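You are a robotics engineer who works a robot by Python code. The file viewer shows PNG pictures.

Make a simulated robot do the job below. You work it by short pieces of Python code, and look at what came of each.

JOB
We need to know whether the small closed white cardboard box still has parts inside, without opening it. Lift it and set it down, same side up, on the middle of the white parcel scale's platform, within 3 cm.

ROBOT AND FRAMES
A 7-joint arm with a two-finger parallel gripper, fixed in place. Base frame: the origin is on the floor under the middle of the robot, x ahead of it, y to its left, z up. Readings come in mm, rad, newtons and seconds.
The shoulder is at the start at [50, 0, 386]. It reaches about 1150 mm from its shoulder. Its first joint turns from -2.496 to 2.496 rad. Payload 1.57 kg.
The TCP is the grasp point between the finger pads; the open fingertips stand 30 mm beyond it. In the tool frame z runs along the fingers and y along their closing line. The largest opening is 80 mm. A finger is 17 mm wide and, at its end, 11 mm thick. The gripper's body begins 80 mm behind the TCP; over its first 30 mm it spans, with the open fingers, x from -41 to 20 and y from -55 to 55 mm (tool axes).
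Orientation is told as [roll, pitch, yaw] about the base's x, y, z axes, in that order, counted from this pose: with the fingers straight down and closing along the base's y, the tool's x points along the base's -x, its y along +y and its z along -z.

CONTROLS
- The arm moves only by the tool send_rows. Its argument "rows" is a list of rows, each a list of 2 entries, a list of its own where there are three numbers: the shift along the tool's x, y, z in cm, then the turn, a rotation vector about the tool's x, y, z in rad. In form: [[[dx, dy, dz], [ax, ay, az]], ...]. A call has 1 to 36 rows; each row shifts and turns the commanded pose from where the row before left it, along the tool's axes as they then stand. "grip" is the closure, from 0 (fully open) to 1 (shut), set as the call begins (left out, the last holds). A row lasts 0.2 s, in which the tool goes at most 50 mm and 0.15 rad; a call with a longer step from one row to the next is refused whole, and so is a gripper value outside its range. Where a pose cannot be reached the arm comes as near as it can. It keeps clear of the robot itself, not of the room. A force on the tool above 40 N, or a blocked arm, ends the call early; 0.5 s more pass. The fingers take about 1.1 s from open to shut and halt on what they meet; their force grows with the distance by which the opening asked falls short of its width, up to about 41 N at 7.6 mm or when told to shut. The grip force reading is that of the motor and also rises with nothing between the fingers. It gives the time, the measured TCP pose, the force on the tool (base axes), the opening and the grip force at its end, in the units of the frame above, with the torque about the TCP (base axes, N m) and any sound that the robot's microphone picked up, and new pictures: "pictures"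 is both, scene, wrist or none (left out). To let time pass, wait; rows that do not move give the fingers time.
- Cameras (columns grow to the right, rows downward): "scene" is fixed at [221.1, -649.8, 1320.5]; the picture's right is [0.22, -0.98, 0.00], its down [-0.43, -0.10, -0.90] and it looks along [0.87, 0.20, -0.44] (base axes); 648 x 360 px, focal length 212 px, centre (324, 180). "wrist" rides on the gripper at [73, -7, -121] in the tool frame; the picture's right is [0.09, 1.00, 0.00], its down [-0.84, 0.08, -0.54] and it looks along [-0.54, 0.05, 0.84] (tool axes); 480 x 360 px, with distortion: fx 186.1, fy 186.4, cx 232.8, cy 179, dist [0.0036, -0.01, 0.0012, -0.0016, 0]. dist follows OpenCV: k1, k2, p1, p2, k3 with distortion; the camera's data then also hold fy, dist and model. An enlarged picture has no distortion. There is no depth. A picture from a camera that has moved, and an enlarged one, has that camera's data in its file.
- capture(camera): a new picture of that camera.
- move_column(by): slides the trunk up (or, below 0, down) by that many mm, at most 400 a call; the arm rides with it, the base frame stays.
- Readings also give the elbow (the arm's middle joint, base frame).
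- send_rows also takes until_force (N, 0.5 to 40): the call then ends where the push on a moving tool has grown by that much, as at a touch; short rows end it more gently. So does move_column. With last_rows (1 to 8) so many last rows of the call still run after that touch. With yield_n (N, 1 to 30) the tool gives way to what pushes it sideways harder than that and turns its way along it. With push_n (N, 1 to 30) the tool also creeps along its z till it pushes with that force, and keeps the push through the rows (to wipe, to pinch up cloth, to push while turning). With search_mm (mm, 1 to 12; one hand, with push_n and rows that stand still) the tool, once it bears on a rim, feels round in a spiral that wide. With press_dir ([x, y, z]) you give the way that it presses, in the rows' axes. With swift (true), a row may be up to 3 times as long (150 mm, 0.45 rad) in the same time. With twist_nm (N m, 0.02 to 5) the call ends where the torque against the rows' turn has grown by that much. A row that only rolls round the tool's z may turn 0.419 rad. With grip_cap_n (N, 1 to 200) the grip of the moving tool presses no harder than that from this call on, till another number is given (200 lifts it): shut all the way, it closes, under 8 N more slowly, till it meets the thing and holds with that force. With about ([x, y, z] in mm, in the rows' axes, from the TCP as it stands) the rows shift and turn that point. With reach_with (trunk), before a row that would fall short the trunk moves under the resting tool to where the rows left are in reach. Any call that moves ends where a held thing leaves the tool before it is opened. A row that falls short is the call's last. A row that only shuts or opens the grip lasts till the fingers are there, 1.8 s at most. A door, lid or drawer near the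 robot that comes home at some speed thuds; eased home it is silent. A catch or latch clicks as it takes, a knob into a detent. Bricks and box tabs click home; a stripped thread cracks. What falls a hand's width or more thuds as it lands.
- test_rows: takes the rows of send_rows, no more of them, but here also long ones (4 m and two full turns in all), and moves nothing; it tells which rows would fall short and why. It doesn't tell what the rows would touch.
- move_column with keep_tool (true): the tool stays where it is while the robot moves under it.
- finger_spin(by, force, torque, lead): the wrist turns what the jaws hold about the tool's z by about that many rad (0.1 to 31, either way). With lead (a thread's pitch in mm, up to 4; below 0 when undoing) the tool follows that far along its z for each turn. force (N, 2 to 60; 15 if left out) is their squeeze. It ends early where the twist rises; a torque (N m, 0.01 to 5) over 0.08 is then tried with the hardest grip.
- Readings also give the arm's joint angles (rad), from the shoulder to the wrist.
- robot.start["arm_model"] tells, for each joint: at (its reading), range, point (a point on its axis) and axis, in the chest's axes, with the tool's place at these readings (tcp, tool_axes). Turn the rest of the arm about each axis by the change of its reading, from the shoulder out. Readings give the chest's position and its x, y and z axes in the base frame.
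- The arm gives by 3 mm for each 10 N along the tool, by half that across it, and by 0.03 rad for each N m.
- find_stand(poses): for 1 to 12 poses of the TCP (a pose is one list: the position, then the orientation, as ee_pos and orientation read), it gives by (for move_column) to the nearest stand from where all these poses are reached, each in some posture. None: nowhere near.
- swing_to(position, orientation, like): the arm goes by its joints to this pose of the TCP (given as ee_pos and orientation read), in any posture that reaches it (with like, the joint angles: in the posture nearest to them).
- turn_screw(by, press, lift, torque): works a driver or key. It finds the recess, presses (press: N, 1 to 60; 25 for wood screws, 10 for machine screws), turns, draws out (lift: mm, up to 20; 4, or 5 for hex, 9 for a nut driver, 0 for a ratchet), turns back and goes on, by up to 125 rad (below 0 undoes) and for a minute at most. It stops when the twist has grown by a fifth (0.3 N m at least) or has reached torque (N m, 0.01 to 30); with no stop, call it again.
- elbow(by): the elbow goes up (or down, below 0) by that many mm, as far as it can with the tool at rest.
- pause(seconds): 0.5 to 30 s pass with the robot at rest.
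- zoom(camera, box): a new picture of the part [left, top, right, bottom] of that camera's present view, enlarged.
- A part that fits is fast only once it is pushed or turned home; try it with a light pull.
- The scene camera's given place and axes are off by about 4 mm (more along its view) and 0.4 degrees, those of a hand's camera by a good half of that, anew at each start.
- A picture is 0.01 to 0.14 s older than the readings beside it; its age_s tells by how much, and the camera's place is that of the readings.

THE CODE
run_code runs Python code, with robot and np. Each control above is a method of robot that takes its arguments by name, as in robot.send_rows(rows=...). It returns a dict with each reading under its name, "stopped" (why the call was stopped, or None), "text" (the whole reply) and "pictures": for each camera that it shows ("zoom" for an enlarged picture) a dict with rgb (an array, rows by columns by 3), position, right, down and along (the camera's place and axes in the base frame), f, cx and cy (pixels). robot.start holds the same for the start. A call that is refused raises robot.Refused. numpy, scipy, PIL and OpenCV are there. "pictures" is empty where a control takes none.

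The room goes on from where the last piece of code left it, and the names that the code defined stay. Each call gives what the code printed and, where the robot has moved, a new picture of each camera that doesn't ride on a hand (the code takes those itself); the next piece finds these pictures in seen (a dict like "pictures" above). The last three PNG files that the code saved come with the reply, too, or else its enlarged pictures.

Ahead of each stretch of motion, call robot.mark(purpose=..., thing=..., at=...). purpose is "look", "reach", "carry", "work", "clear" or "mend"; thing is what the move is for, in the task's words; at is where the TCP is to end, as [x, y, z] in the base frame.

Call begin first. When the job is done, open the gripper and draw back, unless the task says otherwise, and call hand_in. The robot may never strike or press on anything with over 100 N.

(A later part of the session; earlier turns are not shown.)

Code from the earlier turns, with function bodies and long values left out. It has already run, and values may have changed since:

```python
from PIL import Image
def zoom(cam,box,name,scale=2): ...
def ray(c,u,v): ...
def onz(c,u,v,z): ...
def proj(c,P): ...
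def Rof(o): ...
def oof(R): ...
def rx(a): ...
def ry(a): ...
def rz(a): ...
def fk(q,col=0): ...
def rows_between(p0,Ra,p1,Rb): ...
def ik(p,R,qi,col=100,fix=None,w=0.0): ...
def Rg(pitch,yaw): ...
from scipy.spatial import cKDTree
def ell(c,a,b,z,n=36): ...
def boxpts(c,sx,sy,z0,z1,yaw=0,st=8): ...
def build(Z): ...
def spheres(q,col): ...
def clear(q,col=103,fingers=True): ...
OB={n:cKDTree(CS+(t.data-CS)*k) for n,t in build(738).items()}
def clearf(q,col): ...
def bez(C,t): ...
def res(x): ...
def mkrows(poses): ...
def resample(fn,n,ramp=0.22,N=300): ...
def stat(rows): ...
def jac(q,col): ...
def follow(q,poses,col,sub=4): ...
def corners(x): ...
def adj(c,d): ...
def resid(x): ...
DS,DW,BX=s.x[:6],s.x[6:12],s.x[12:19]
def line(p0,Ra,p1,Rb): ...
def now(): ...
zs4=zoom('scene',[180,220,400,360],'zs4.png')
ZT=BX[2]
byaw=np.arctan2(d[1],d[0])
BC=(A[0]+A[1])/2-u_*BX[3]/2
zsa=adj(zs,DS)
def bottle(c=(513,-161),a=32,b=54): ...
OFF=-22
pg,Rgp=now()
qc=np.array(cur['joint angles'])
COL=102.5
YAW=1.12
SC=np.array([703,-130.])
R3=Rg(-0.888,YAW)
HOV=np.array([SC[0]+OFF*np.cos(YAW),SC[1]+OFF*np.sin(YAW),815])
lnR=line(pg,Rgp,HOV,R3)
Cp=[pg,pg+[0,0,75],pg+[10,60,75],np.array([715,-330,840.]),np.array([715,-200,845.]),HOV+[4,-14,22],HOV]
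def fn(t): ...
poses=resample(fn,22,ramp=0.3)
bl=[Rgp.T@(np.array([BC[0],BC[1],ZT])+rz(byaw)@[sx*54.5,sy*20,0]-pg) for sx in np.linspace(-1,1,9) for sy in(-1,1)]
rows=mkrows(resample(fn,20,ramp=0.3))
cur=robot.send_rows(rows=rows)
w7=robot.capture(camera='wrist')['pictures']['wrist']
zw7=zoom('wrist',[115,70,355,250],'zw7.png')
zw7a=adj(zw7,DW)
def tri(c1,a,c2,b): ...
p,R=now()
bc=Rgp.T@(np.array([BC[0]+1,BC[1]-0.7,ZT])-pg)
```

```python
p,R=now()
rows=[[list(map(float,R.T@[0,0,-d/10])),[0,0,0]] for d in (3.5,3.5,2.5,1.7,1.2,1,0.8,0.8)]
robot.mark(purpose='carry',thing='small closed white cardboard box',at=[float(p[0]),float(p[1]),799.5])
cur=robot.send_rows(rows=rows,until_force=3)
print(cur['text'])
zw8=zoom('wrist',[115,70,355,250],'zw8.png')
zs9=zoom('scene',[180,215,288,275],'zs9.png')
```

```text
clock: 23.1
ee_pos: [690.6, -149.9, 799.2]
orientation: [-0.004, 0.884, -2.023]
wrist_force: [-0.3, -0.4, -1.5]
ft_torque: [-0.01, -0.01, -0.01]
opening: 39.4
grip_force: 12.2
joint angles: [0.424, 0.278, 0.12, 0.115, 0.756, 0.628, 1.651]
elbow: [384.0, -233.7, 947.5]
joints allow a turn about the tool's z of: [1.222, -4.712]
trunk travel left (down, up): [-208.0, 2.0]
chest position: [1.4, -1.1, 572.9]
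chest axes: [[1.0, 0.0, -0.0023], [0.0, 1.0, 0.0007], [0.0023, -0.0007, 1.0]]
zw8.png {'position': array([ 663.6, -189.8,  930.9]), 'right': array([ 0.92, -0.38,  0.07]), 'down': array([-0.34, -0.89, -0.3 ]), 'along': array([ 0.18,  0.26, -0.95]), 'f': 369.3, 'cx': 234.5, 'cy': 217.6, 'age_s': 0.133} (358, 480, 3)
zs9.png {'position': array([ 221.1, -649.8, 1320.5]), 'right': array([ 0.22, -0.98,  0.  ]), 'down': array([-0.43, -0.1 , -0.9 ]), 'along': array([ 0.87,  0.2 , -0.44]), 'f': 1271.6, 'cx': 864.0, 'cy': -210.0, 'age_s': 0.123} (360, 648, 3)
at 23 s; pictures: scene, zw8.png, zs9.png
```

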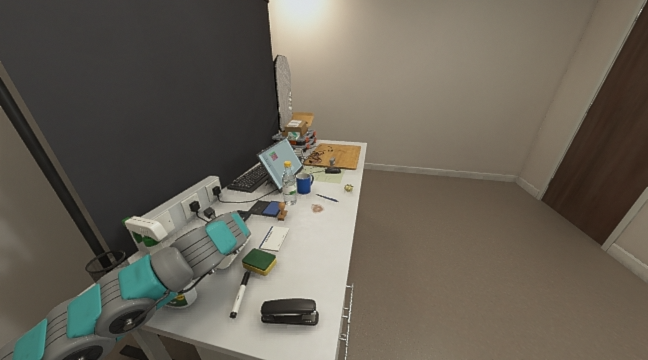

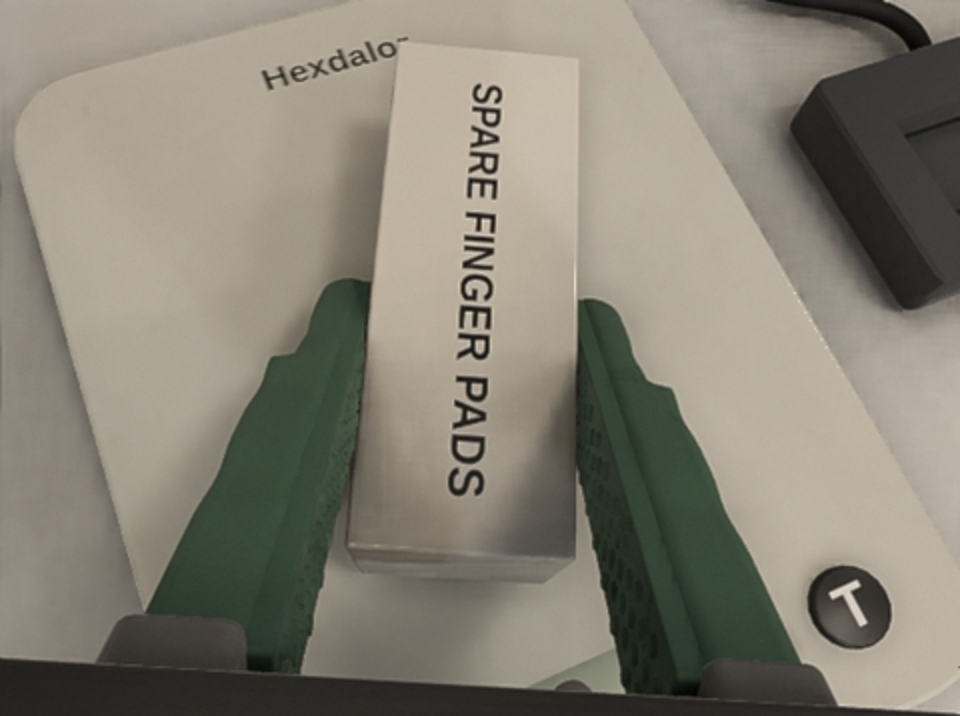

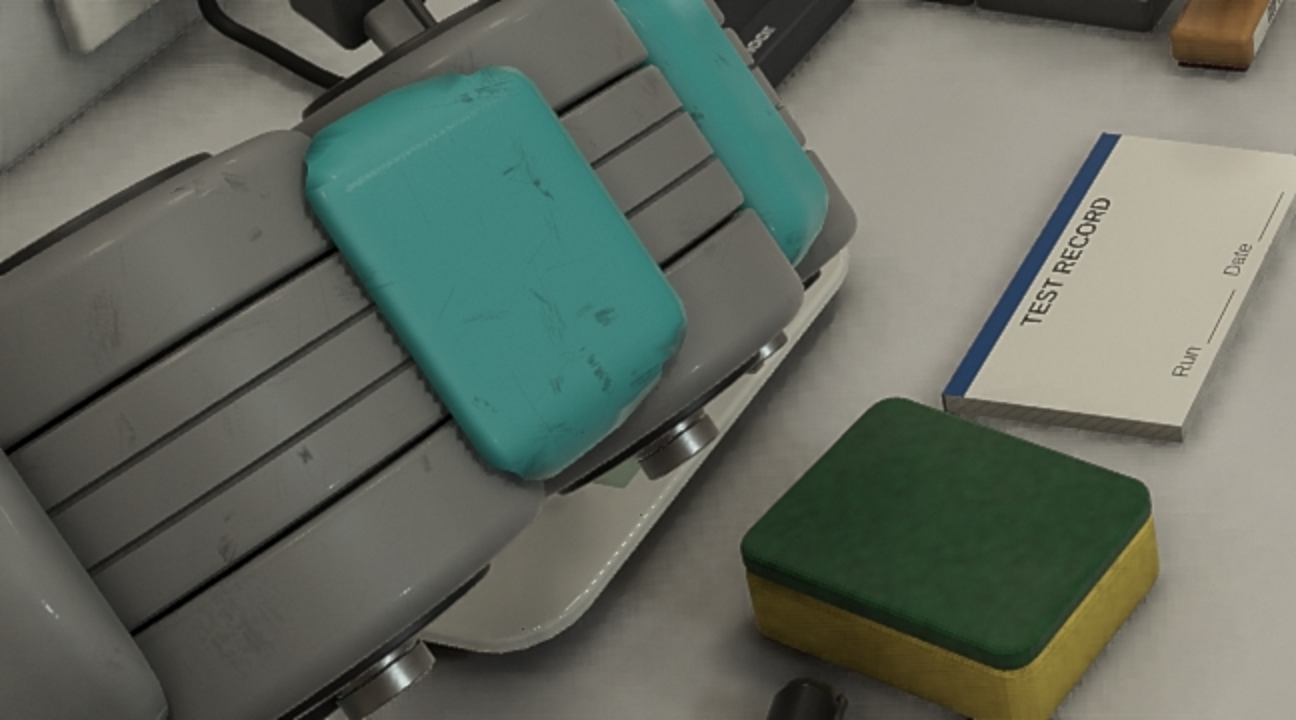

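```python
p,R=now()
rows=[[list(map(float,R.T@[0,0,-0.1])),[0,0,0]] for d in range(6)]
cur=robot.send_rows(rows=rows,until_force=2.5)
print(cur['text'],cur['stopped'])
zw9=zoom('wrist',[115,70,355,250],'zw9.png')
```

```text
clock: 24.2
ee_pos: [688.8, -149.8, 798.3]
orientation: [-0.004, 0.886, -2.023]
wrist_force: [0.3, -0.5, 1.0]
ft_torque: [0.09, -0.05, -0.04]
opening: 39.4
grip_force: 11.8
joint angles: [0.424, 0.278, 0.122, 0.117, 0.756, 0.627, 1.648]
elbow: [384.1, -234.8, 944.6]
joints allow a turn about the tool's z of: [1.222, -4.712]
trunk travel left (down, up): [-209.0, 1.0]
chest position: [1.3, -1.1, 572.9]
chest axes: [[1.0, 0.0, -0.0022], [0.0, 1.0, 0.0007], [0.0022, -0.0007, 1.0]]
stopped in row 3: the force on the tool changed by as much as was asked; the commanded pose now lies on the row's line, as far along as the tool got stopped in row 3: the force on the tool changed by as much as was asked; the commanded pose now lies on the row's line, as far along as the tool got
zw9.png {'position': array([ 664.5, -191.9,  930.8]), 'right': array([ 0.92, -0.38,  0.07]), 'down': array([-0.34, -0.89, -0.31]), 'along': array([ 0.18,  0.26, -0.95]), 'f': 369.3, 'cx': 234.5, 'cy': 217.6, 'age_s': 0.139} (358, 480, 3)
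at 24 s; pictures: scene, zw9.png
```

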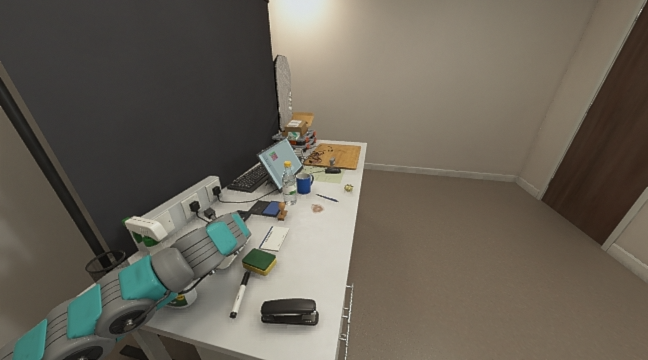

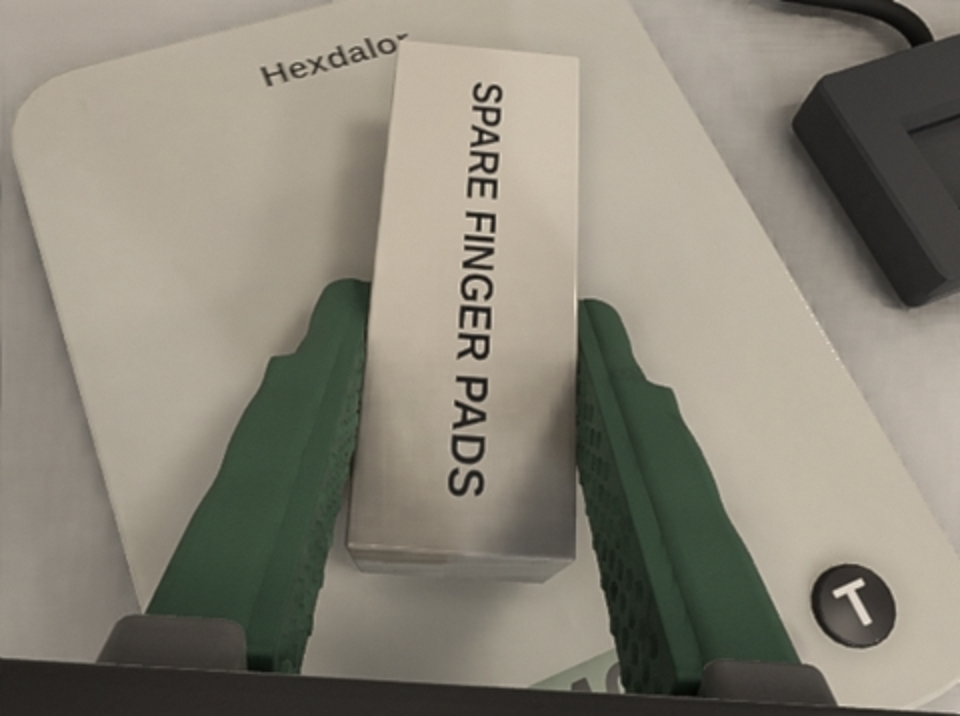

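```python
p,R=now(); qc=np.array(cur['joint angles'])
END=np.array([672,-245,865.]); RE=Rg(-0.93,0.92)
lnR=line(p,R,END,RE)
Cp=[p,p-R[:,2]*30+[0,0,18],p-R[:,2]*65+[4,0,20],END]
fn=lambda t:(bez(Cp,t),lnR(t*t*(3-2*t))[1])
poses=resample(fn,9,ramp=0.35); F=follow(qc,poses,COL)
bcw=p+R@bc; BT=cKDTree(boxpts(bcw,109,39.4,769.5,802,yaw=YAW,st=3)); ok=True
for (p_,R_),(q,e) in zip(poses,F):
    fd=BT.query([p_+R_@[x,y,z] for x in(-8.5,8.5) for y in(-40,40) for z in(30,15,0,-20)])[0].min()
    c=clear(q,COL); print(p_.round(),q,round(e,1),c['spray'],round(fd)); ok&=(c['spray']>=25 and e<1.5 and fd>14)
rows=mkrows(poses); tr=robot.test_rows(rows=rows)['text']; print(tr,ok)
if ok and 'every' in tr:
    robot.mark(purpose='clear',thing='small closed white cardboard box',at=list(map(float,END)))
    cur=robot.send_rows(rows=[[[0,0,0],[0,0,0]]],grip=0); print(cur['opening'])
    if cur['opening']>70:
        cur=robot.send_rows(rows=rows); print(cur['text'])
    w10=robot.capture(camera='wrist')['pictures']['wrist']
    Image.fromarray(w10['rgb']).resize((960,720),Image.BICUBIC).save('w10.png')
    zw10=zoom('wrist',[90,20,330,200],'zw10.png')
    zs10=zoom('scene',[100,180,370,340],'zs10.png')
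```

```text
[ 689. -150.  798.] [0.42 0.28 0.12 0.11 0.76 0.63 1.65] 0.0 32 20
[ 688. -152.  803.] [0.42 0.28 0.12 0.11 0.76 0.64 1.66] 0.0 35 20
[ 684. -160.  814.] [0.43 0.29 0.13 0.09 0.77 0.65 1.69] 0.0 41 19
[ 681. -170.  828.] [0.43 0.29 0.14 0.08 0.77 0.65 1.73] 0.0 51 18
[ 677. -181.  839.] [0.44 0.28 0.15 0.08 0.77 0.65 1.76] 0.0 60 19
[ 675. -194.  849.] [0.44 0.28 0.15 0.08 0.77 0.65 1.79] 0.0 62 24
[ 673. -209.  856.] [0.45 0.28 0.16 0.07 0.78 0.65 1.82] 0.0 68 30
[ 672. -226.  862.] [0.45 0.3  0.17 0.04 0.8  0.67 1.86] 0.0 74 39
[ 672. -240.  864.] [0.47 0.32 0.18 0.   0.85 0.68 1.91] 9.4 86 48
[ 672. -245.  865.] [ 0.51  0.33  0.16 -0.01  0.9   0.68  1.94] 16.8 93 51
every row is in reach False
at 24 s; pictures: scene
```

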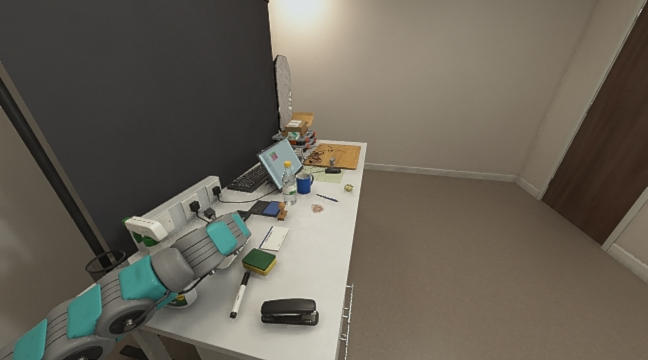

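```python
END=np.array([668,-250,865.]); RE=Rg(-0.98,0.8)
lnR=line(p,R,END,RE)
Cp=[p,p-R[:,2]*30+[0,0,18],p-R[:,2]*65+[4,0,20],END]
fn=lambda t:(bez(Cp,t),lnR(t**1.7)[1])
poses=resample(fn,9,ramp=0.35); F=follow(qc,poses,COL); ok=True
for (p_,R_),(q,e) in zip(poses,F):
    fd=BT.query([p_+R_@[x,y,z] for x in(-8.5,8.5) for y in(-40,40) for z in(30,15,0,-20)])[0].min()
    c=clear(q,COL); print(p_.round(),q,round(e,1),c['spray'],round(fd)); ok&=(c['spray']>=25 and e<1.5 and fd>14)
rows=mkrows(poses); tr=robot.test_rows(rows=rows)['text']; print(tr,ok)
if ok and 'every' in tr:
    robot.mark(purpose='clear',thing='small closed white cardboard box',at=list(map(float,END)))
    cur=robot.send_rows(rows=[[[0,0,0],[0,0,0]]],grip=0); print(cur['opening'])
    if cur['opening']>70:
        cur=robot.send_rows(rows=rows); print(cur['text'])
    w10=robot.capture(camera='wrist')['pictures']['wrist']
    Image.fromarray(w10['rgb']).resize((960,720),Image.BICUBIC).save('w10.png')
    zw10=zoom('wrist',[90,20,330,200],'zw10.png')
    zs10=zoom('scene',[100,180,370,340],'zs10.png')
```

```text
[ 689. -150.  798.] [0.42 0.28 0.12 0.11 0.76 0.63 1.65] 0.0 32 20
[ 687. -153.  804.] [0.42 0.28 0.12 0.11 0.76 0.64 1.67] 0.0 35 20
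[ 684. -162.  817.] [0.43 0.29 0.13 0.09 0.77 0.65 1.7 ] 0.0 43 19
[ 679. -175.  833.] [0.43 0.28 0.14 0.08 0.78 0.65 1.74] 0.0 56 18
[ 675. -189.  845.] [0.44 0.28 0.15 0.08 0.77 0.65 1.77] 0.0 61 22
[ 673. -204.  853.] [0.45 0.27 0.16 0.08 0.77 0.64 1.79] 0.0 64 27
[ 670. -219.  859.] [0.46 0.27 0.17 0.09 0.76 0.63 1.8 ] 0.0 68 34
[ 669. -235.  863.] [0.47 0.26 0.18 0.1  0.75 0.62 1.81] 0.0 73 43
[ 668. -246.  865.] [0.47 0.26 0.18 0.1  0.74 0.61 1.82] 0.0 77 50
[ 668. -250.  865.] [0.48 0.26 0.19 0.1  0.74 0.6  1.82] 0.0 78 53
every row is in reach True
79.6
clock: 27.8
ee_pos: [671.1, -250.1, 866.6]
orientation: [-0.004, 0.977, -2.339]
wrist_force: [-0.3, 0.2, -0.1]
ft_torque: [0.03, 0.0, -0.05]
opening: 79.6
grip_force: 0.0
joint angles: [0.461, 0.262, 0.192, 0.093, 0.74, 0.613, 1.838]
elbow: [325.0, -272.3, 963.2]
joints allow a turn about the tool's z of: [1.047, -4.887]
trunk travel left (down, up): [-209.0, 1.0]
chest position: [1.2, -1.3, 572.9]
chest axes: [[1.0, 0.0, -0.0018], [0.0, 1.0, 0.001], [0.0018, -0.001, 1.0]]
zw10.png {'position': array([ 626. , -288.9,  996.5]), 'right': array([ 0.76, -0.65,  0.07]), 'down': array([-0.58, -0.72, -0.39]), 'along': array([ 0.31,  0.25, -0.92]), 'f': 366.4, 'cx': 284.9, 'cy': 317.0, 'age_s': 0.13} (358, 480, 3)
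zs10.png {'position': array([ 221.1, -649.8, 1320.5]), 'right': array([ 0.22, -0.98,  0.  ]), 'down': array([-0.43, -0.1 , -0.9 ]), 'along': array([ 0.87,  0.2 , -0.44]), 'f': 476.9, 'cx': 524.2, 'cy': 0.0, 'age_s': 0.121} (360, 648, 3)
at 28 s; pictures: scene, w10.png, zw10.png, zs10.png
```

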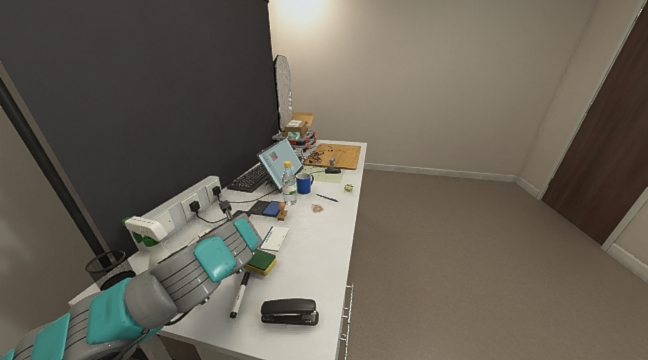

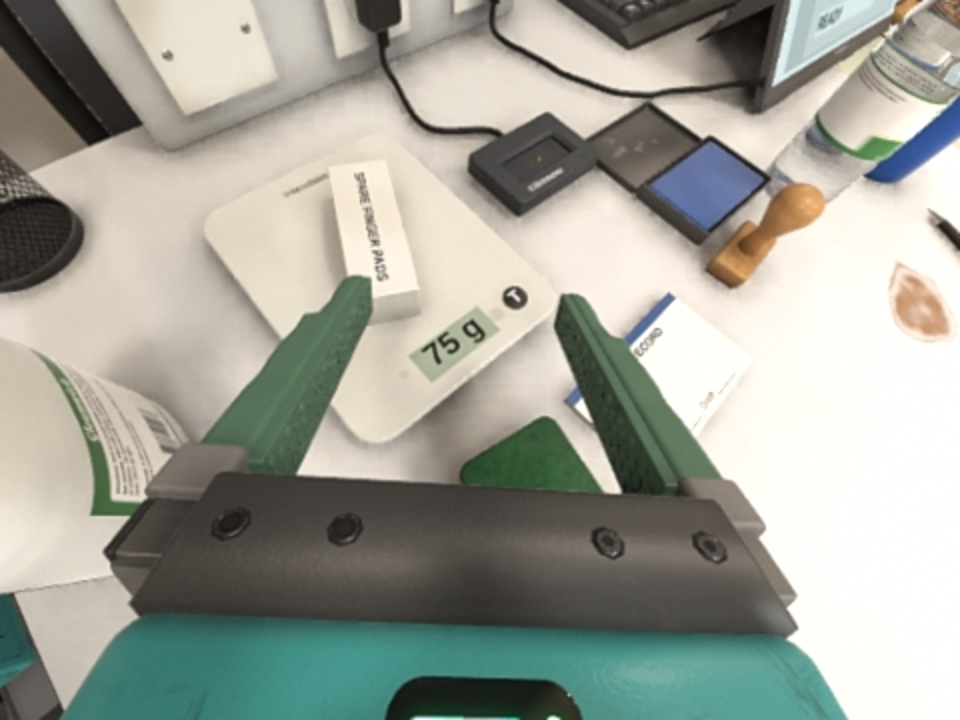

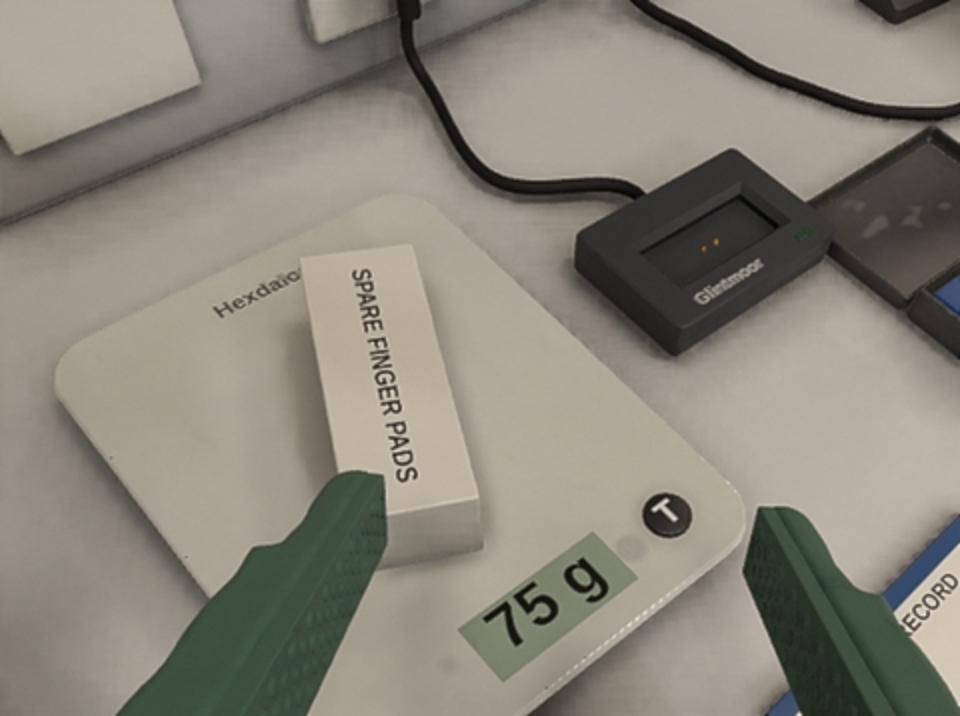

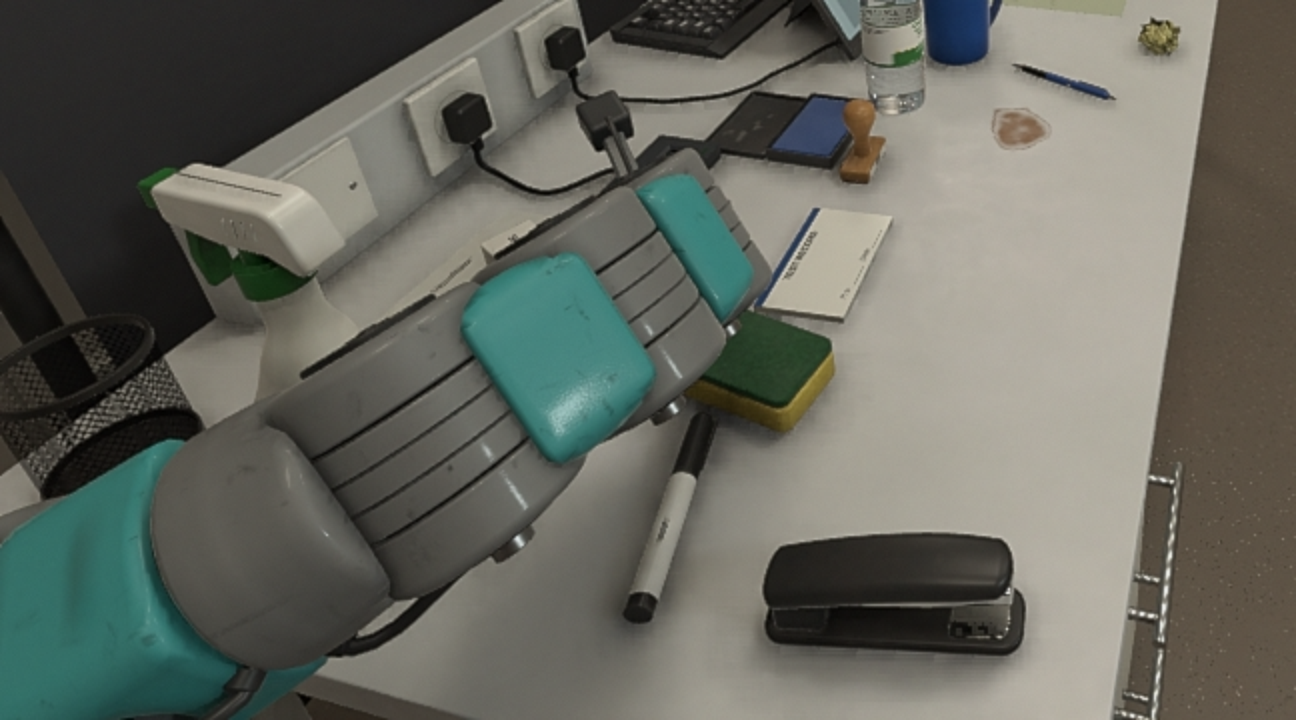

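```python
c=adj(zw10,DW)
b=(onz(c,300/2,257/2,802)+onz(c,479/2,496/2,802))/2
E=[onz(c,u/2,v/2,769) for u,v in((150,510),(600,365),(200,282),(620,650))]
m=np.array([(E[0][0]+E[1][0])/2,(E[2][1]+E[3][1])/2]); print(b,m,np.linalg.norm(b[:2]-m))
zw11=zoom('wrist',[90,55,310,225],'zw11.png')
```

```text
[ 701.4 -129.5  802. ] [ 699.83 -133.8 ] 4.573202020153283
zw11.png {'position': array([ 626. , -288.9,  996.5]), 'right': array([ 0.76, -0.65,  0.07]), 'down': array([-0.58, -0.72, -0.39]), 'along': array([ 0.31,  0.25, -0.92]), 'f': 390.6, 'cx': 308.7, 'cy': 261.9, 'age_s': 0.13} (358, 480, 3)
at 28 s; pictures: zw11.png
```

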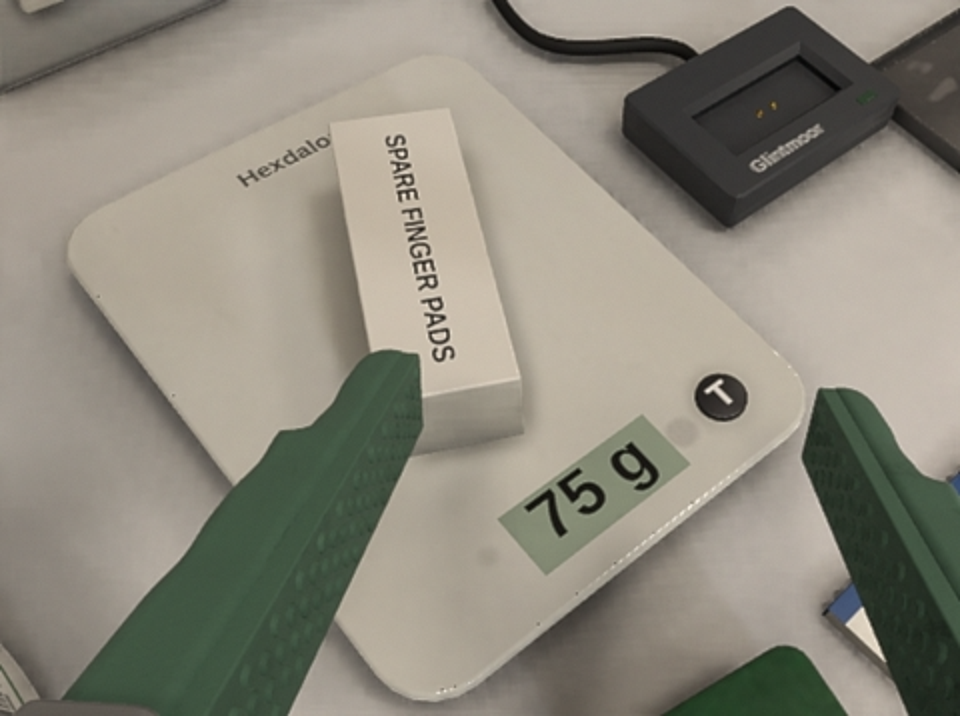

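Request:
hand_in()

```text
Handed in.
```

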